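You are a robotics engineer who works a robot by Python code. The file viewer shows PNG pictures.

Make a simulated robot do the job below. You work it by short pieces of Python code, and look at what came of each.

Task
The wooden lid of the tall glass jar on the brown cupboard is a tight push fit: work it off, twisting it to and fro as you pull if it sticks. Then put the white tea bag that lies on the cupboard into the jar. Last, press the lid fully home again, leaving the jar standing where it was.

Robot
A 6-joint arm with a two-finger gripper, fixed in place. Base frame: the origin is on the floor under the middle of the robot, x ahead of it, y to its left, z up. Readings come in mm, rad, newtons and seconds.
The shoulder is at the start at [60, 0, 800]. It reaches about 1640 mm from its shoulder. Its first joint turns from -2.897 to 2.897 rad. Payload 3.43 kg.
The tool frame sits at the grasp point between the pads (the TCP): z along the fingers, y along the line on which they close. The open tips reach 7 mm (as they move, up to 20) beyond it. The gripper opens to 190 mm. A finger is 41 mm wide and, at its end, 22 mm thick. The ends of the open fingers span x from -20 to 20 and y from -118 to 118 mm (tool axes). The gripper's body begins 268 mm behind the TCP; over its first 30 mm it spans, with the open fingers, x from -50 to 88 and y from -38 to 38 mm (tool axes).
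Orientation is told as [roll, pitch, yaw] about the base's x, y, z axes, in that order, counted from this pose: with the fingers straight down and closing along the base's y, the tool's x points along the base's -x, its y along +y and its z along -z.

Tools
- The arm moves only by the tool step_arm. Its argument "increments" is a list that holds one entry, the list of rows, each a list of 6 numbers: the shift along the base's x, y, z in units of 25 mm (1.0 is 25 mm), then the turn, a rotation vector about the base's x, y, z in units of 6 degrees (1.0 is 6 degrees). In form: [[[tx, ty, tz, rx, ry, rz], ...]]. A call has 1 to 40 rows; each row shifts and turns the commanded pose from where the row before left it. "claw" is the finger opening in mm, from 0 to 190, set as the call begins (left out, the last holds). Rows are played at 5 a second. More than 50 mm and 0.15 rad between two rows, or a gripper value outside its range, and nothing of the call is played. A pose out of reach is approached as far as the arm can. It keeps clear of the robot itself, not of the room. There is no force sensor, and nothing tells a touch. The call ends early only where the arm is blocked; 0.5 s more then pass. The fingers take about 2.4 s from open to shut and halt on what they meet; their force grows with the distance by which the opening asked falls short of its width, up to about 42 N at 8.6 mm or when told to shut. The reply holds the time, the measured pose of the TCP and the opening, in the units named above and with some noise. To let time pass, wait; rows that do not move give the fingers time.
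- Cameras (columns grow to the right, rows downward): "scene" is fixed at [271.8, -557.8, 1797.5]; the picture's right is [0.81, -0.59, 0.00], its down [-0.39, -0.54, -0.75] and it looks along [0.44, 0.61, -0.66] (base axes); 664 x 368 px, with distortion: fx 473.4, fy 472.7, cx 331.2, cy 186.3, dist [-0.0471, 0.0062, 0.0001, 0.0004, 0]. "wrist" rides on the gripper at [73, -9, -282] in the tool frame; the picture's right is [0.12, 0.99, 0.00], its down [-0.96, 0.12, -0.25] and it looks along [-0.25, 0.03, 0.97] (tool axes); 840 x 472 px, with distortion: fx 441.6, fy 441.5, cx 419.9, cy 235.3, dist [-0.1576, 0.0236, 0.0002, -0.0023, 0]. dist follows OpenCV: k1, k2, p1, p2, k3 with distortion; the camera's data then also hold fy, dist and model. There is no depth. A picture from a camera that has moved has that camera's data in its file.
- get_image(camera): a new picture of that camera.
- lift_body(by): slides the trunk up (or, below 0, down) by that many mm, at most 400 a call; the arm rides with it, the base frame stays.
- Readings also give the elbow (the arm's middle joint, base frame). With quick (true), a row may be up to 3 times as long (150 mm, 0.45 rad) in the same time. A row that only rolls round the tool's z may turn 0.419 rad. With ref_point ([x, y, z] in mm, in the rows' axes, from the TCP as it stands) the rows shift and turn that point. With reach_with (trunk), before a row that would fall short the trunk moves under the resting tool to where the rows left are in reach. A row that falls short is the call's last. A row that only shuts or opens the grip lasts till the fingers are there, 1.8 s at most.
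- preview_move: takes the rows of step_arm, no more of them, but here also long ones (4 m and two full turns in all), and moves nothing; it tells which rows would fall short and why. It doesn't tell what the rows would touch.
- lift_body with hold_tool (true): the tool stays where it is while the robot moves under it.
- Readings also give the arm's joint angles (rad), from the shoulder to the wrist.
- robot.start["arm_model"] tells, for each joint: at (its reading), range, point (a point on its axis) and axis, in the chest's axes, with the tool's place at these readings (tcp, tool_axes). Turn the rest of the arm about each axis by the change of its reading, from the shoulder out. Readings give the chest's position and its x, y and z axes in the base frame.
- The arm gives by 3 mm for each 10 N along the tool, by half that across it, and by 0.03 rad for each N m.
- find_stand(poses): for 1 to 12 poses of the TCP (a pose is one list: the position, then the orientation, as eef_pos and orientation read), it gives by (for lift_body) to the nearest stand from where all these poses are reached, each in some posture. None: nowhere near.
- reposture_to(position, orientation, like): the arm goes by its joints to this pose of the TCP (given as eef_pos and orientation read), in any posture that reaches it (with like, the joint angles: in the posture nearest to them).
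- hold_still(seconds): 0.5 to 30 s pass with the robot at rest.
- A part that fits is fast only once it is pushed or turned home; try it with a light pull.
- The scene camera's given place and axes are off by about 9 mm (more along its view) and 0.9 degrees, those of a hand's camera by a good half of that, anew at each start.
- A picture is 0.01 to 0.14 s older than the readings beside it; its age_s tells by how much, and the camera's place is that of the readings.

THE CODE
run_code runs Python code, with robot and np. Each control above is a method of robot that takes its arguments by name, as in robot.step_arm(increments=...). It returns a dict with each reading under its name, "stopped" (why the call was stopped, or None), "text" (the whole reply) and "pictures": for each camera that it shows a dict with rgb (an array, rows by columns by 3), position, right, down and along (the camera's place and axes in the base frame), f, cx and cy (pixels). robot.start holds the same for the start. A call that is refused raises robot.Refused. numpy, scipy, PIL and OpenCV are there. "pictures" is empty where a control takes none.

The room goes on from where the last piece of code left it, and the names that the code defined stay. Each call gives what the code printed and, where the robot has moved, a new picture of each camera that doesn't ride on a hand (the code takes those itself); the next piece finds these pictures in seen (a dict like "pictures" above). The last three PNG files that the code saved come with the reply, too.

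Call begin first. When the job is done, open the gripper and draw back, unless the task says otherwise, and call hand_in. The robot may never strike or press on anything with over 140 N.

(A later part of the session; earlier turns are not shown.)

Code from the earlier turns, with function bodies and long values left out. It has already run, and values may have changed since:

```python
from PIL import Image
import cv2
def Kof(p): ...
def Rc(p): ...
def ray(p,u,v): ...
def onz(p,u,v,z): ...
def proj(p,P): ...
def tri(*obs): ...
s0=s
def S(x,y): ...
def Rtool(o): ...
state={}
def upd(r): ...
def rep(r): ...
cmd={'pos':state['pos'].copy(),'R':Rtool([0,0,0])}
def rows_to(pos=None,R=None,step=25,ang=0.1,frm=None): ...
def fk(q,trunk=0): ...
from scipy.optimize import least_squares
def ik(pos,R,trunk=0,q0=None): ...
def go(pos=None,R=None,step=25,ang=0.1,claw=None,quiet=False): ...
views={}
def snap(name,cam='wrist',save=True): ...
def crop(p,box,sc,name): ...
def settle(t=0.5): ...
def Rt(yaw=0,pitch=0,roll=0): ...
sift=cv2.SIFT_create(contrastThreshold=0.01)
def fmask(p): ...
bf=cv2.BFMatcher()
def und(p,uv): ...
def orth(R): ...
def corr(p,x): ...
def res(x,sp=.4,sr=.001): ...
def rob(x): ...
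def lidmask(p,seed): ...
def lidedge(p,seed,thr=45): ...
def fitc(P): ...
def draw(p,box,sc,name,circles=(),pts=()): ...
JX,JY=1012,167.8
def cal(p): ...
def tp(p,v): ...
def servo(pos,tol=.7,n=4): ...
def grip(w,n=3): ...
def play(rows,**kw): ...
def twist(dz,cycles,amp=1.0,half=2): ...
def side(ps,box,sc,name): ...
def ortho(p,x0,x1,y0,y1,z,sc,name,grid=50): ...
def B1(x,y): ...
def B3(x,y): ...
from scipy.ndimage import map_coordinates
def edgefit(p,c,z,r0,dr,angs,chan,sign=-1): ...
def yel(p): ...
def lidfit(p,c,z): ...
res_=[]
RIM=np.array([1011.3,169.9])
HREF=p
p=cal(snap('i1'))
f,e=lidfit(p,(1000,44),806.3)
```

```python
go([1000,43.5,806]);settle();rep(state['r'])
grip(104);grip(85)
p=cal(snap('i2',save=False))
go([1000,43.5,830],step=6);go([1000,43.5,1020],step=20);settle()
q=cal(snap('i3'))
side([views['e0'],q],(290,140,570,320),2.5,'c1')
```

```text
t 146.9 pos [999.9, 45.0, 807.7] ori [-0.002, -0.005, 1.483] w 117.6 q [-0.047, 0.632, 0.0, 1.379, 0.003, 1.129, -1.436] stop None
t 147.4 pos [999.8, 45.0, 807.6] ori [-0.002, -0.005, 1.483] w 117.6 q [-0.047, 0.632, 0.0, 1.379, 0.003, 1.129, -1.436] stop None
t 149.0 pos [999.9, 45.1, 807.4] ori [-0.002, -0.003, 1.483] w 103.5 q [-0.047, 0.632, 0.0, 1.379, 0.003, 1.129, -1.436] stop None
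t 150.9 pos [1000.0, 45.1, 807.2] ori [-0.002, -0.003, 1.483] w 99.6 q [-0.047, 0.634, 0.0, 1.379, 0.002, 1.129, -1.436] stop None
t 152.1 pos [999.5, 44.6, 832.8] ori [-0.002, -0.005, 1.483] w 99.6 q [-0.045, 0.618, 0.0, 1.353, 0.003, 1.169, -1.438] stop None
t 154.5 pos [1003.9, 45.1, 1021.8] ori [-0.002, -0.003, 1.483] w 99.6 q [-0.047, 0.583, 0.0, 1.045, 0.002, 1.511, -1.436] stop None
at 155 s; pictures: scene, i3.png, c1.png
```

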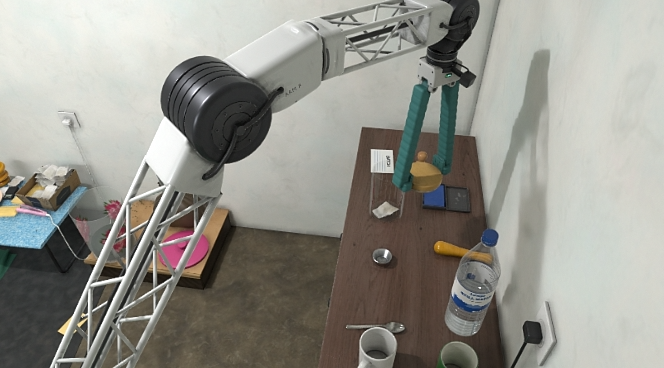

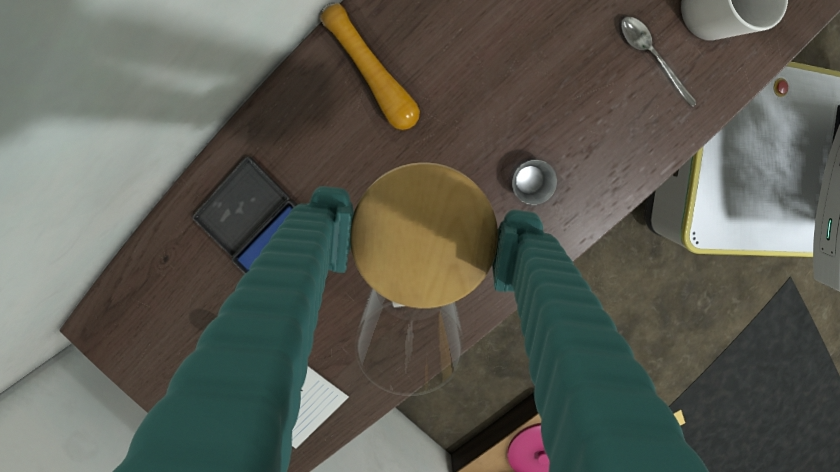

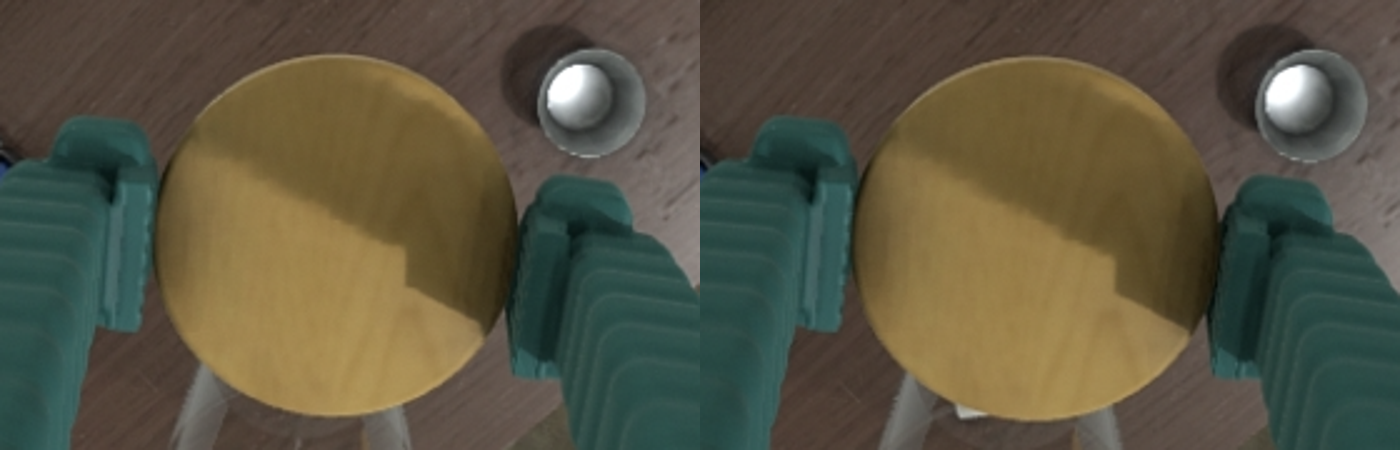

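```python
go([1011.3,167.5,1020],Rt(54),step=20)
go([1011.3,167.5,982],step=8);settle();rep(state['r'])
def tablemask(p):
    m=fmask(p).copy()
    H,W=m.shape
    for c,z,r in [(RIM,946,58),(RIM,781,58),((999,44),806,65),(p['tcp'],p['tcp'][2],58)]:
        a=np.linspace(0,6.28,40);cv2.fillPoly(m,[proj(p,np.c_[c[0]+r*np.cos(a),c[1]+r*np.sin(a),z+0*a]).astype(np.int32)],0)
    return m
def register(p,ref=HREF):
    # planar alignment of the cupboard top: returns in-plane shift/rot of p's ortho picture vs ref
    g0=cv2.cvtColor(ref['rgb'],cv2.COLOR_RGB2GRAY);g1=cv2.cvtColor(p['rgb'],cv2.COLOR_RGB2GRAY)
    k0,d0=sift.detectAndCompute(g0,tablemask(ref));k1,d1=sift.detectAndCompute(g1,tablemask(p))
    A=[];B=[]
    for m,n in bf.knnMatch(d0,d1,k=2):
        if m.distance<.7*n.distance:
            A.append(np.array(k0[m.queryIdx].pt)-.25);B.append(np.array(k1[m.trainIdx].pt)-.25)
    A=np.array(A);B=np.array(B);X=np.array([onz(ref,u,v,781) for u,v in A])
    # side of the front edge: cupboard or floor
    s=(X[:,0]-1000)*0.712-(X[:,1]-307)*0.702
    tab=(s>12)&(s<380)&(X[:,0]+X[:,1]<1750);fl=s<-60
    X[fl]=np.array([onz(ref,u,v,0) for u,v in A[fl]])
    ok=tab|fl;X=X[ok];B=B[ok];ok=np.linalg.norm(proj(p,X)-B,axis=1)<6;X=X[ok];B=B[ok]
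    f=least_squares(lambda x:np.r_[(proj(corr(p,x),X)-B).ravel()/.3,x/([2]*3+[.005]*3)],np.zeros(6),loss='cauchy',x_scale=[1]*3+[.002]*3)
    return corr(p,f.x),len(X),np.median(abs(f.fun))*.3,f.x.round(4)
def offs(p,dz):
    q,n,e,x=register(p);z=p['tcp'][2]-dz;f,e2=lidfit(q,p['tcp'],z)
    print('n',n,round(e,2),x,'lid',f,e2,'tcp',p['tcp'],'off',(f[:2]-RIM).round(2));return f[:2]-RIM
for n in ['d4','d5']: offs(cal(views[n]),2.6)
p=cal(snap('j0'));o=offs(p,.9)
side([views['d5'],p],(310,140,540,320),3,'c2')
```

```text
t 156.9 pos [1010.6, 168.3, 1023.5] ori [-0.003, -0.004, 0.943] w 99.6 q [-0.175, 0.621, 0.0, 0.97, 0.002, 1.546, -0.768] stop None
t 158.5 pos [1011.0, 167.4, 984.0] ori [-0.004, -0.004, 0.943] w 99.6 q [-0.175, 0.62, 0.0, 1.049, 0.002, 1.468, -0.768] stop None
t 159.0 pos [1011.0, 167.4, 983.9] ori [-0.004, -0.003, 0.943] w 99.6 q [-0.175, 0.62, 0.0, 1.049, 0.002, 1.47, -0.768] stop None
n 589 0.18 [-0.1046 -0.1974  0.9454  0.0004 -0.0004  0.0008] lid [1010.36  167.64   49.32] 0.6 tcp [1011.4  168.3  970.9] off [-0.94 -2.26]
n 621 0.14 [-0.2887 -0.4855  0.4628  0.0013  0.0013 -0.0006] lid [1009.24  168.31   49.83] 0.57 tcp [1011.2  168.3  980.6] off [-2.06 -1.59]
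n 613 0.13 [-0.5848 -0.8022  0.1883 -0.0004  0.0008  0.0011] lid [1010.11  169.6    50.38] 0.47 tcp [1011.   167.4  983.9] off [-1.19 -0.3 ]
at 159 s; pictures: scene, j0.png, c2.png
```

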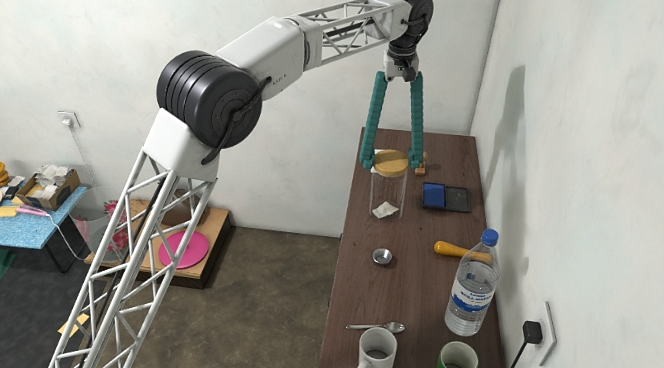

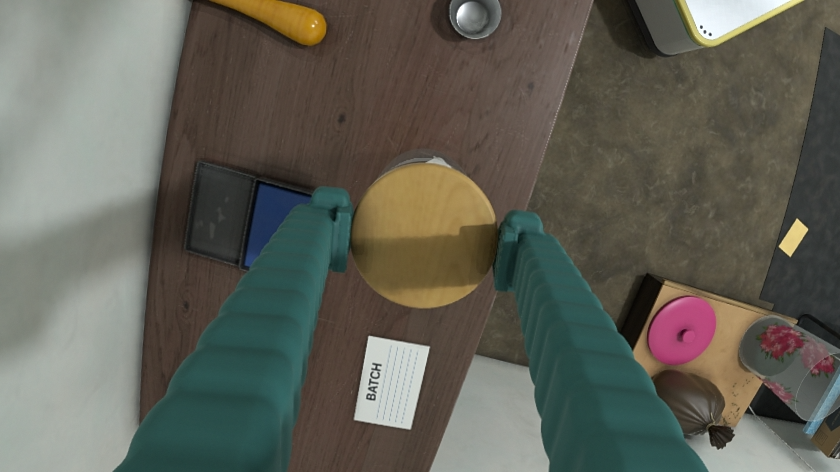

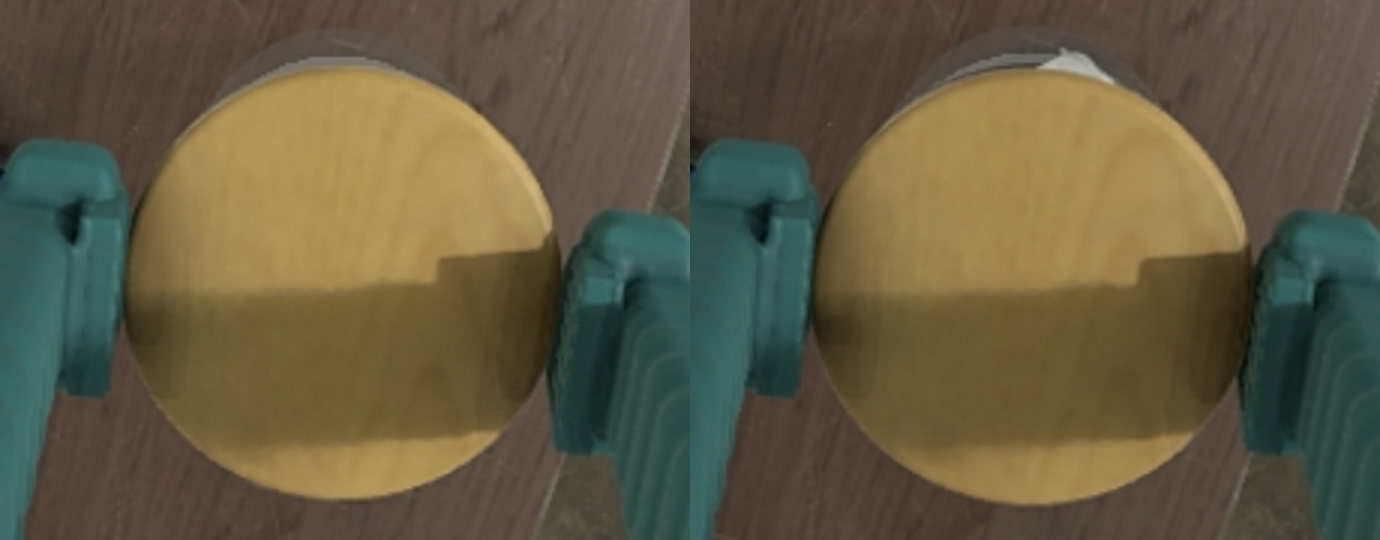

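```python
offs(cal(views['d3']),2.6)
go([1011.5,166.8,974],step=3);settle();rep(state['r'])
p=cal(snap('j1',save=False));o=offs(p,.9)
side([views['d4'],p],(310,140,540,320),3,'c2')
```

```text
n 544 0.19 [-0.4286 -0.4713  1.7459  0.0014 -0.0012  0.0008] lid [1009.5   169.14   50.07] 0.56 tcp [1011.1  167.9  963.9] off [-1.8  -0.76]
t 160.0 pos [1010.0, 167.9, 977.1] ori [-0.003, -0.003, 0.943] w 99.6 q [-0.175, 0.62, 0.0, 1.065, 0.002, 1.454, -0.768] stop None
t 160.5 pos [1010.1, 167.8, 976.8] ori [-0.004, -0.003, 0.943] w 99.6 q [-0.175, 0.62, 0.0, 1.066, 0.002, 1.454, -0.768] stop None
n 597 0.15 [-0.4355 -0.1238 -0.1534  0.0017  0.0005  0.0003] lid [1009.8   169.44   50.09] 0.51 tcp [1010.1  167.8  976.8] off [-1.5  -0.46]
at 160 s; pictures: scene, c2.png
```

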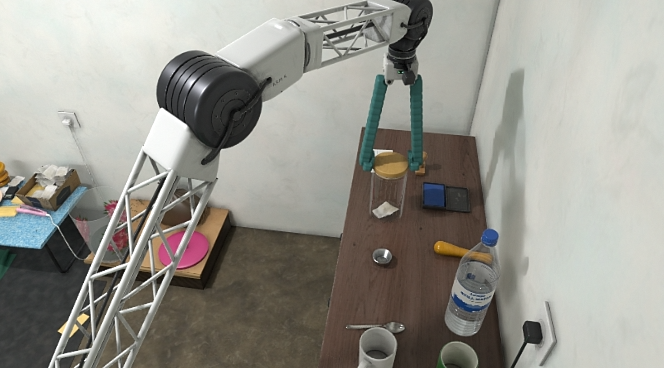

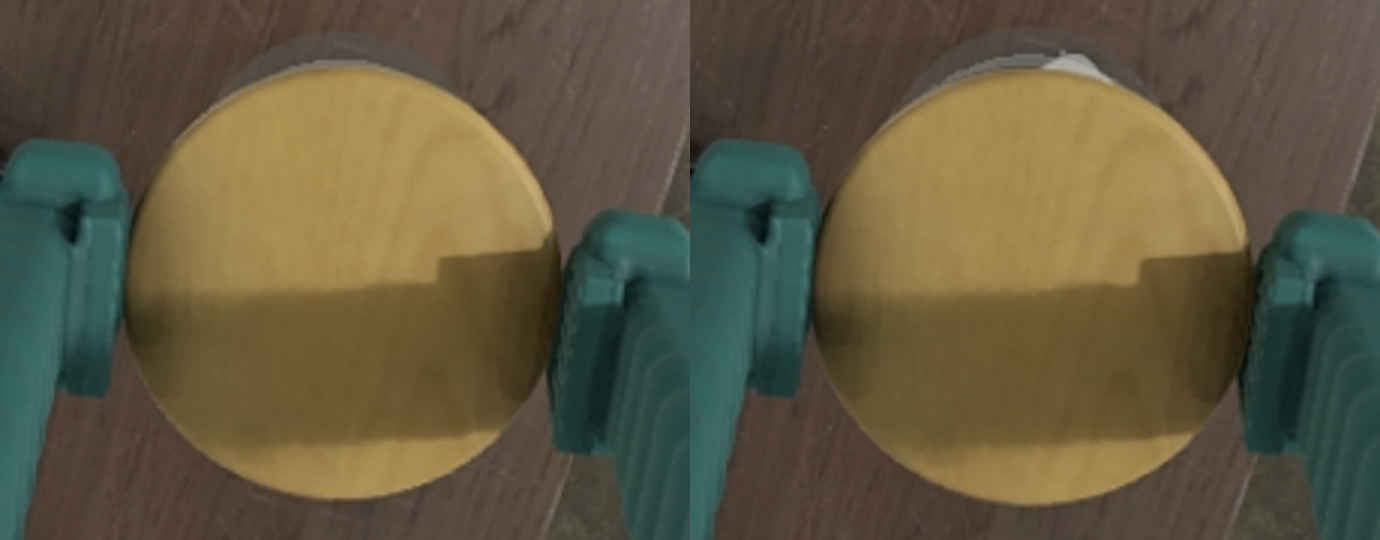

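```python
go([1011.7,166.8,969],step=2)
for i in range(4):
    play(twist(-3,1,amp=.5,half=1));settle()
    print('cmd',cmd['pos'][2],'meas',state['pos'],state['w'])
    if state['pos'][2]-cmd['pos'][2]>6: break
p=cal(snap('j2',save=False));o=offs(p,.9)
sp=snap('sj2','scene',False)
side([views['sd3'],sp],(355,140,430,230),9,'c1')
side([views['d3'],p],(310,140,540,320),3,'c2')
```

```text
t 161.5 pos [1012.2, 166.9, 970.4] ori [-0.004, -0.003, 0.943] w 99.6 q [-0.175, 0.623, 0.0, 1.072, 0.002, 1.445, -0.768] stop None
t 162.6 pos [1011.7, 167.9, 968.3] ori [0.001, -0.002, 0.941] w 99.6 q [-0.175, 0.621, 0.0, 1.08, 0.002, 1.438, -0.766] stop None
cmd 966.0 meas [1011.8  168.3  968. ] 99.6
t 164.2 pos [1011.5, 166.4, 964.5] ori [0.0, -0.002, 0.938] w 99.6 q [-0.173, 0.623, 0.0, 1.084, 0.0, 1.435, -0.766] stop None
cmd 963.0 meas [1011.6  166.5  964.1] 99.6
t 165.8 pos [1012.3, 167.3, 961.7] ori [0.001, -0.002, 0.935] w 99.6 q [-0.175, 0.625, 0.0, 1.086, 0.0, 1.431, -0.761] stop None
cmd 960.0 meas [1012.3  167.4  962. ] 99.6
t 167.6 pos [1012.6, 168.7, 961.5] ori [-0.001, -0.002, 0.94] w 99.6 q [-0.175, 0.623, 0.0, 1.089, 0.0, 1.426, -0.764] stop None
cmd 957.0 meas [1012.6  168.8  961.5] 99.6
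n 569 0.18 [-0.2559  0.9229  0.0632  0.0017  0.0021  0.0007] lid [1010.55  169.12   50.03] 0.52 tcp [1012.6  168.8  961.5] off [-0.75 -0.78]
at 168 s; pictures: scene, c1.png, c2.png
```

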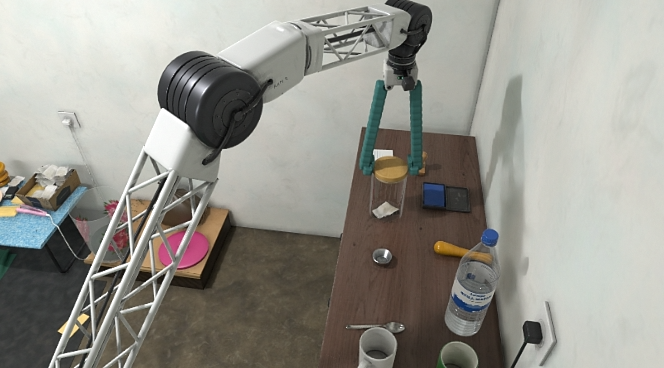

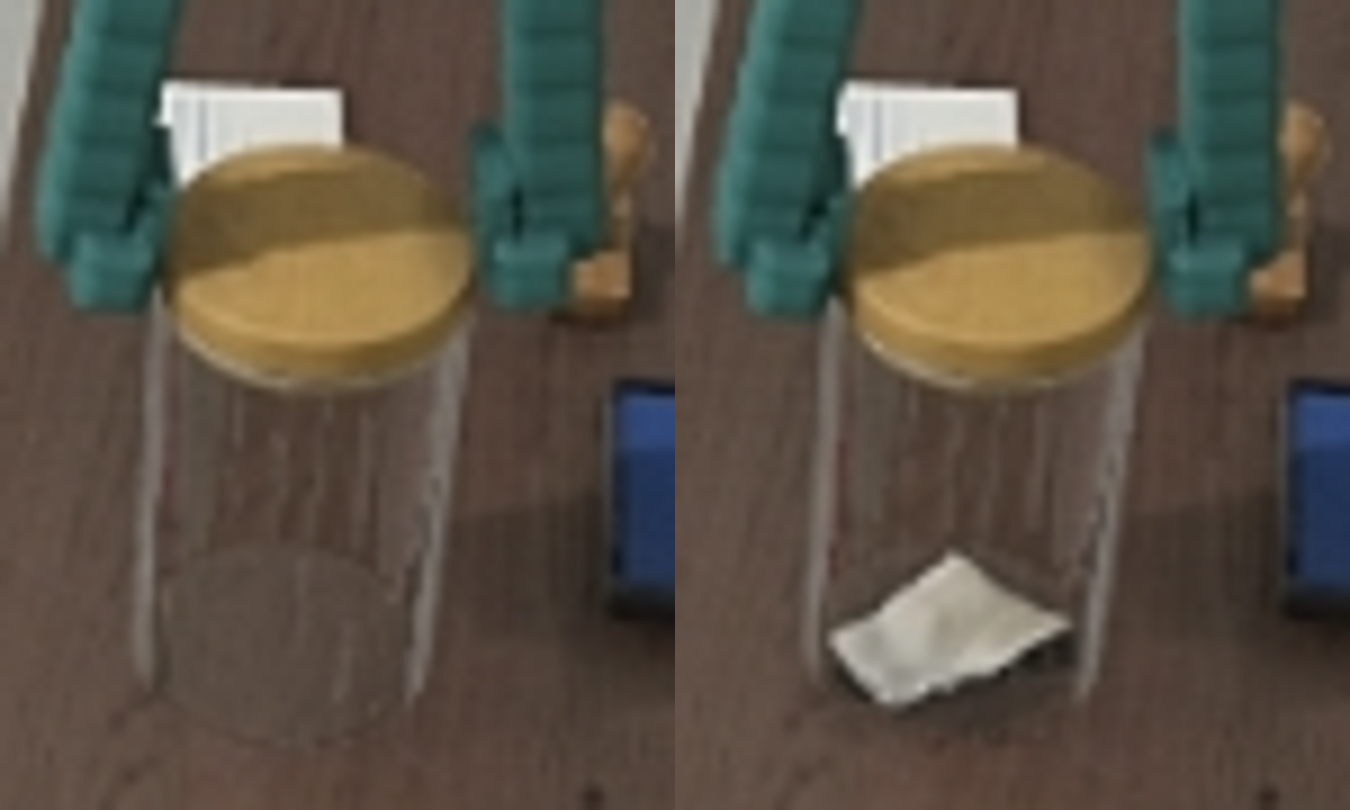

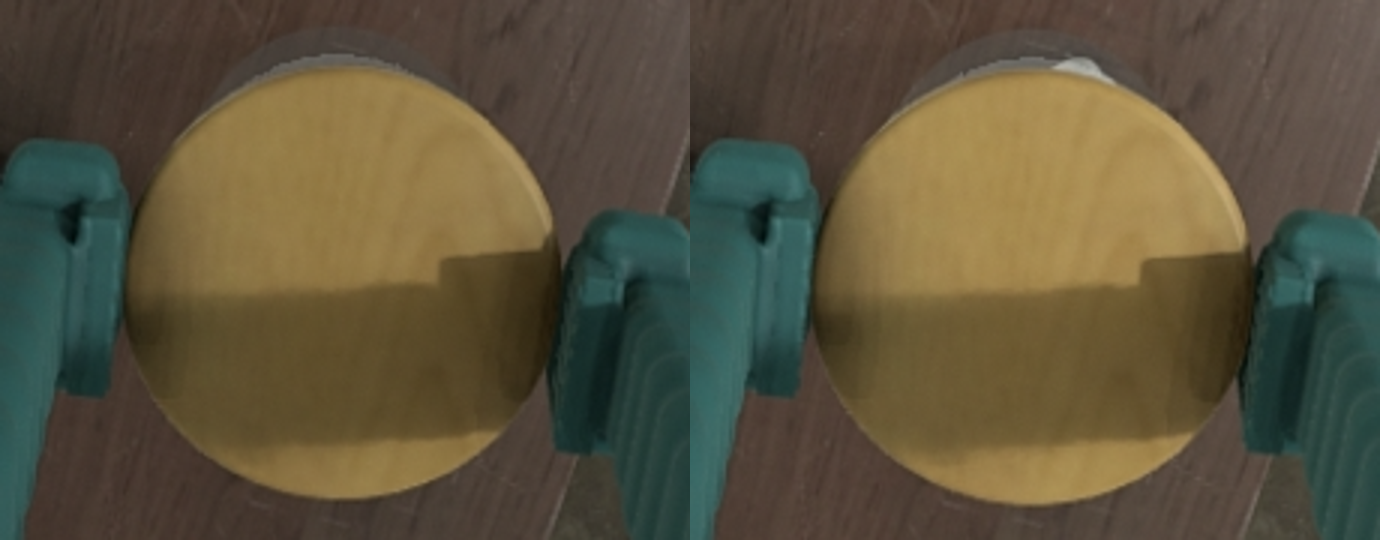

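```python
go([1011.7,166.8,954],step=2);settle();print(state['pos'])
go([1011.7,166.8,960],step=3);grip(122)
go([1011.7,167.5,992],step=10)
grip(70)
for z in [982,977,974.5,971,968]:
    go([1011.7,168,z],step=2,quiet=True);settle();print(z,state['pos'],state['w'])
snap('k0')
go([1011.7,168,974.5],step=2,quiet=True);settle();print(state['pos'])
go([1011.7,168,1000],step=6)
```

```text
t 168.5 pos [1012.6, 168.9, 961.5] ori [-0.002, -0.002, 0.94] w 99.6 q [-0.175, 0.625, 0.0, 1.089, 0.0, 1.426, -0.766] stop None
[1012.6  168.9  961.5]
t 169.9 pos [1012.7, 168.8, 961.6] ori [-0.001, -0.002, 0.94] w 99.6 q [-0.175, 0.625, 0.0, 1.087, 0.002, 1.429, -0.768] stop None
t 171.5 pos [1010.8, 167.6, 960.9] ori [-0.001, -0.002, 0.94] w 122.4 q [-0.173, 0.625, 0.0, 1.087, 0.002, 1.428, -0.768] stop None
t 172.8 pos [1012.1, 168.4, 992.2] ori [-0.001, -0.002, 0.94] w 122.4 q [-0.175, 0.623, 0.0, 1.03, 0.002, 1.489, -0.766] stop None
t 175.0 pos [1012.4, 168.7, 992.6] ori [-0.001, 0.0, 0.94] w 69.6 q [-0.175, 0.623, 0.0, 1.026, 0.0, 1.492, -0.766] stop None
982 [1012.6  169.7  983.4] 69.6
977 [1010.6  169.7  978.1] 69.6
974.5 [1010.7  169.5  978.1] 69.6
971 [1010.6  169.6  977.9] 69.6
968 [1010.6  169.6  977.8] 69.6
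[1010.7  169.6  978. ]
t 184.3 pos [1012.7, 169.2, 1001.1] ori [-0.001, -0.001, 0.941] w 69.6 q [-0.175, 0.623, 0.0, 1.012, 0.002, 1.504, -0.766] stop None
at 184 s; pictures: scene, k0.png
```

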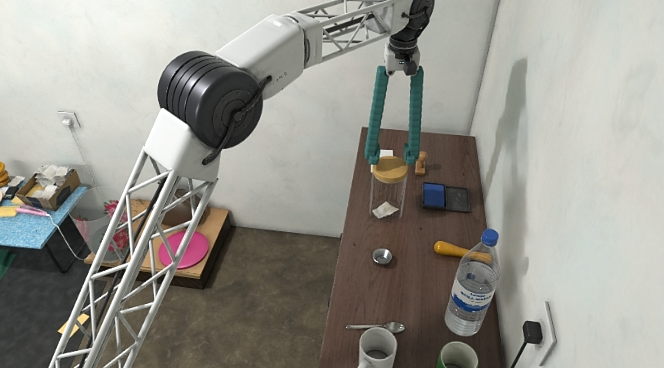

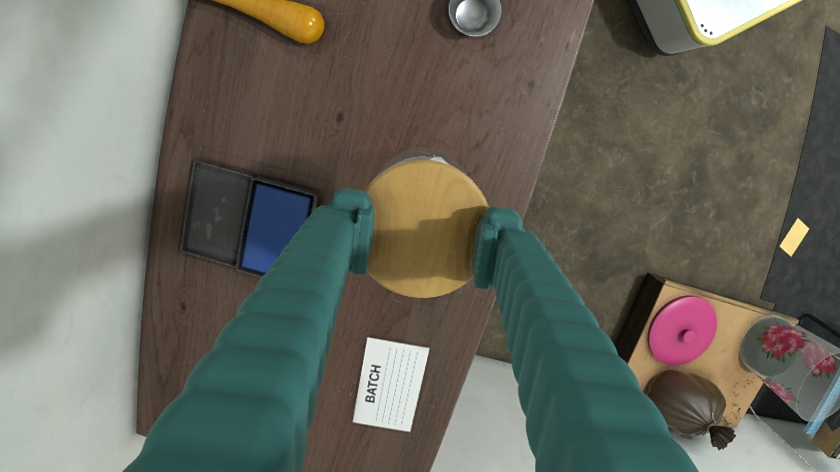

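```python
go([1005,168,1070],claw=190,step=15)
go([900,140,1070],Rt(0))
go([910,160,1030],Rt(0,-35));settle(1);p=snap('m0',save=False)
side([views['b5'],p],(355,90,495,295),5,'c1')
go([860,120,1130],Rt(0));settle(1);p=snap('m1',save=False)
Image.fromarray(np.vstack([views['a1']['rgb'],p['rgb']])).save('c2.png')
go([680,250,1220]);settle(2)
sp=snap('sm','scene',False)
side([s0,sp],(320,120,520,368),3.5,'c3')
```

```text
t 185.9 pos [1006.1, 168.7, 1071.8] ori [-0.001, -0.001, 0.941] w 177.0 q [-0.176, 0.627, 0.0, 0.869, 0.0, 1.644, -0.764] stop None
t 188.5 pos [900.6, 141.0, 1071.8] ori [0.0, -0.002, -0.004] w 189.4 q [-0.166, 0.428, 0.0, 1.222, 0.0, 1.491, 0.169] stop None
t 190.4 pos [909.8, 163.2, 1030.4] ori [0.0, -0.615, -0.002] w 189.4 q [-0.262, 0.145, 0.0, 1.874, -0.293, 0.543, 0.471] stop None
t 193.3 pos [860.6, 119.9, 1129.7] ori [-0.001, -0.001, -0.004] w 189.4 q [-0.15, 0.363, 0.0, 1.21, -0.003, 1.564, 0.157] stop None
t 196.8 pos [680.8, 250.8, 1221.2] ori [-0.006, -0.007, -0.005] w 189.4 q [-0.391, 0.161, 0.0, 1.325, -0.01, 1.651, 0.394] stop None
at 199 s; pictures: scene, c1.png, c2.png, c3.png
```

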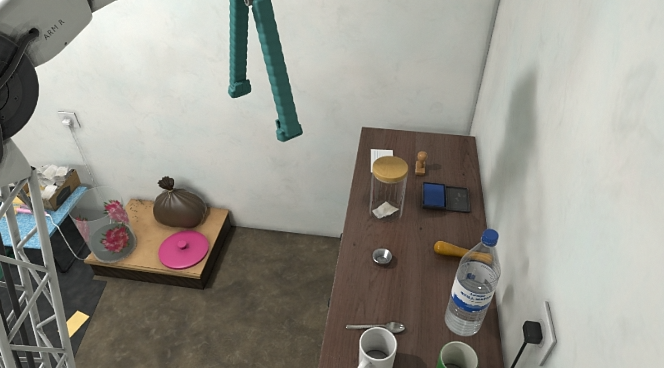

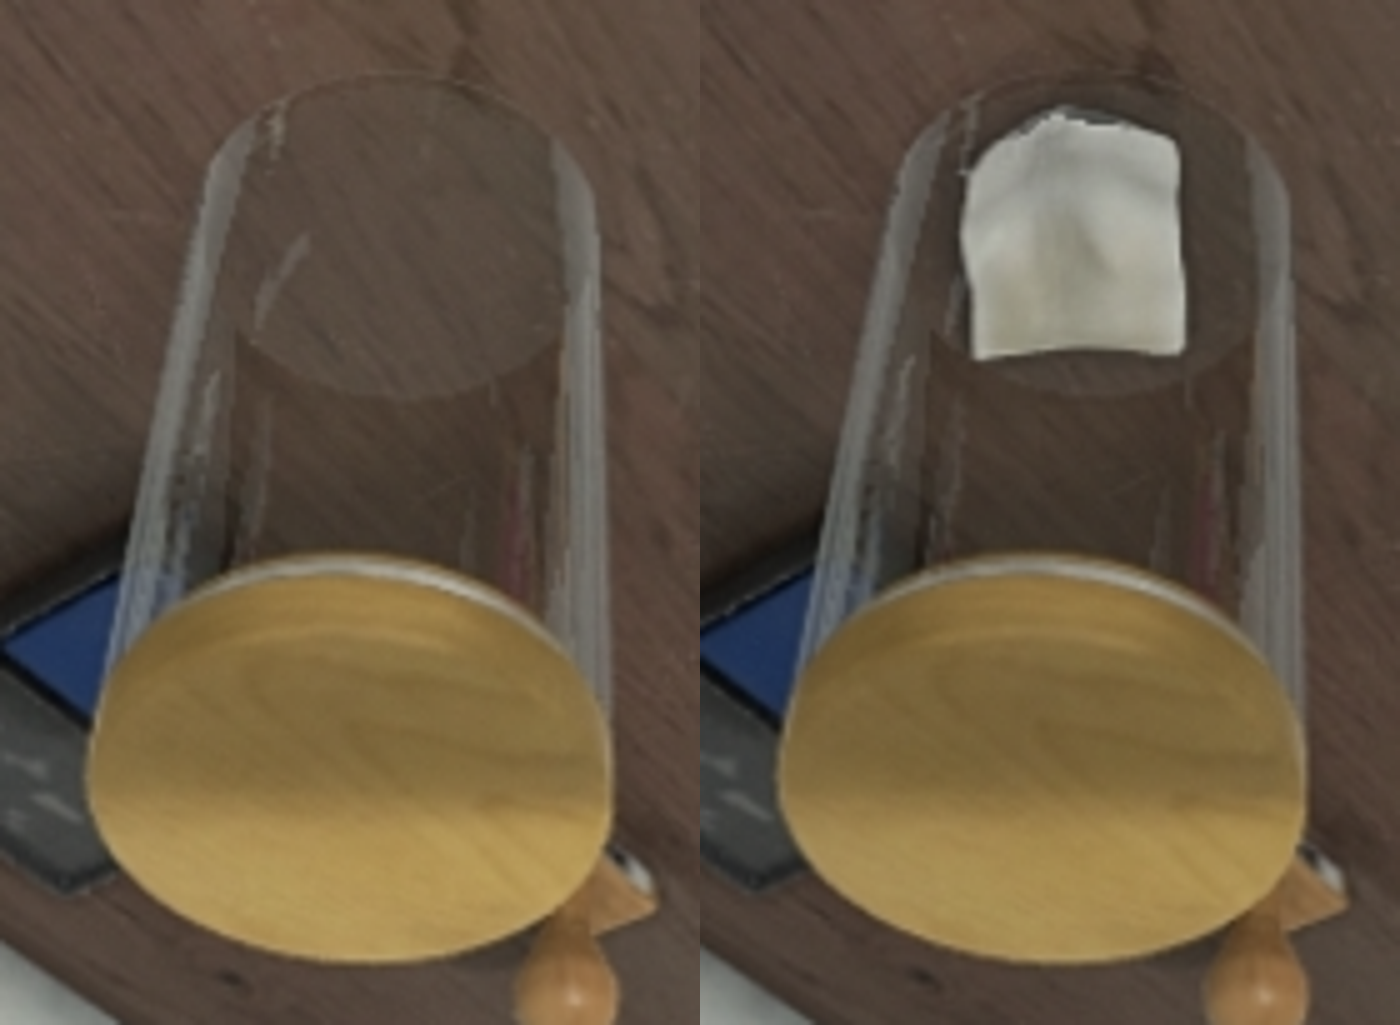

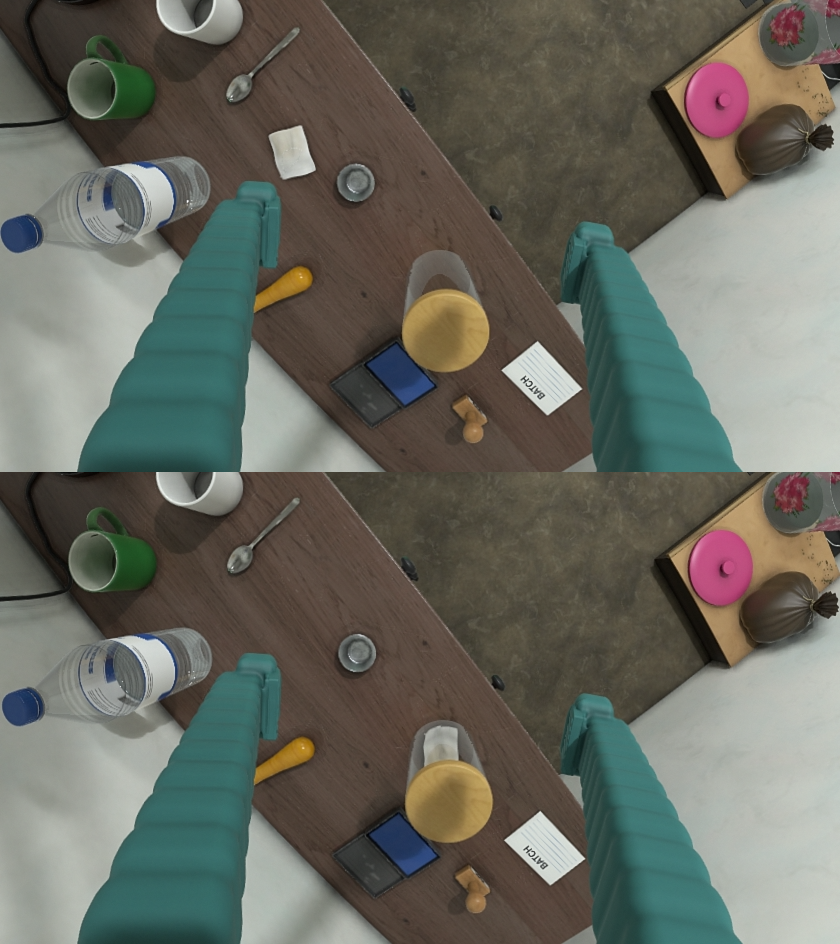

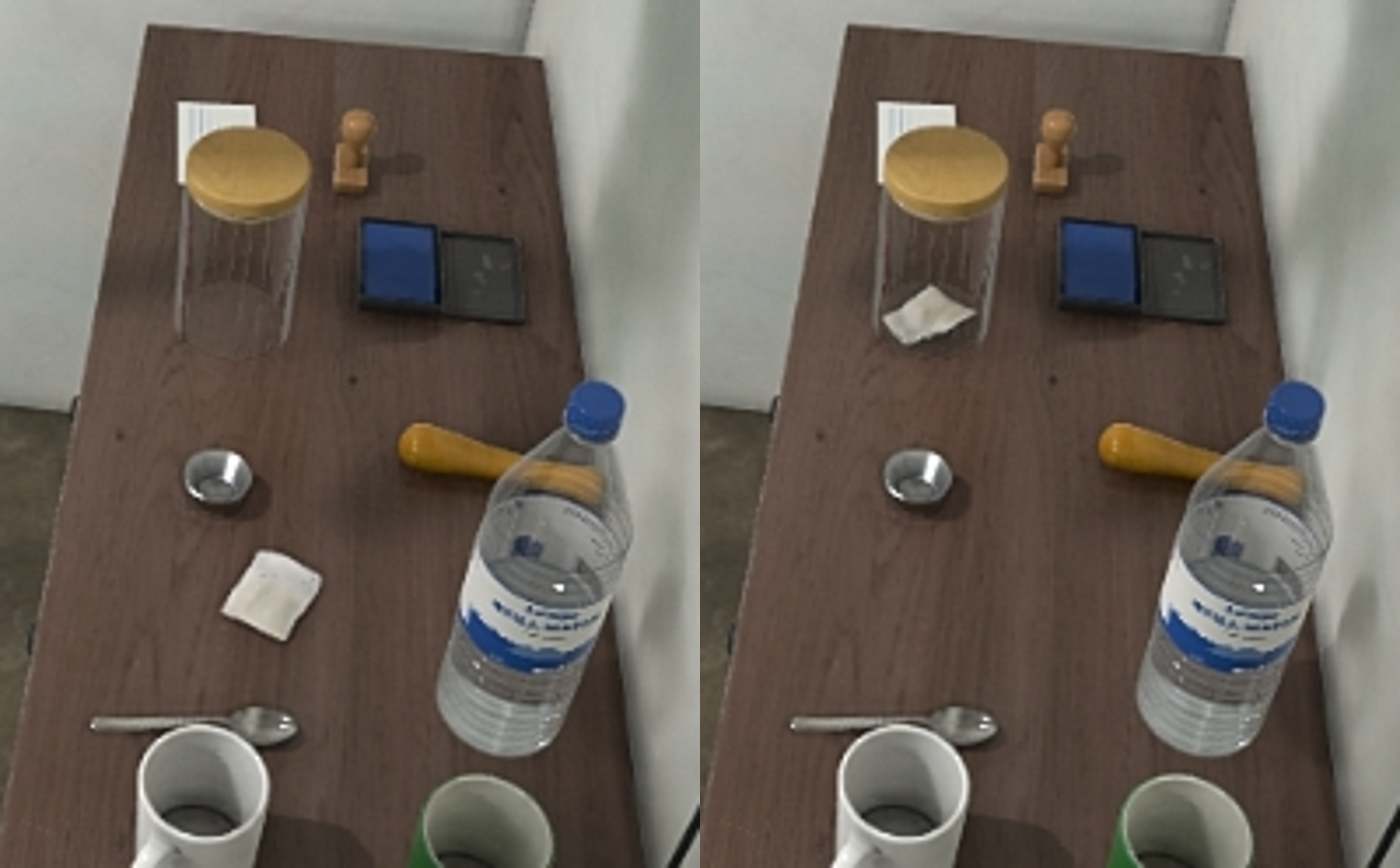

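Request:
hand_in()

```text
Handed in.
```

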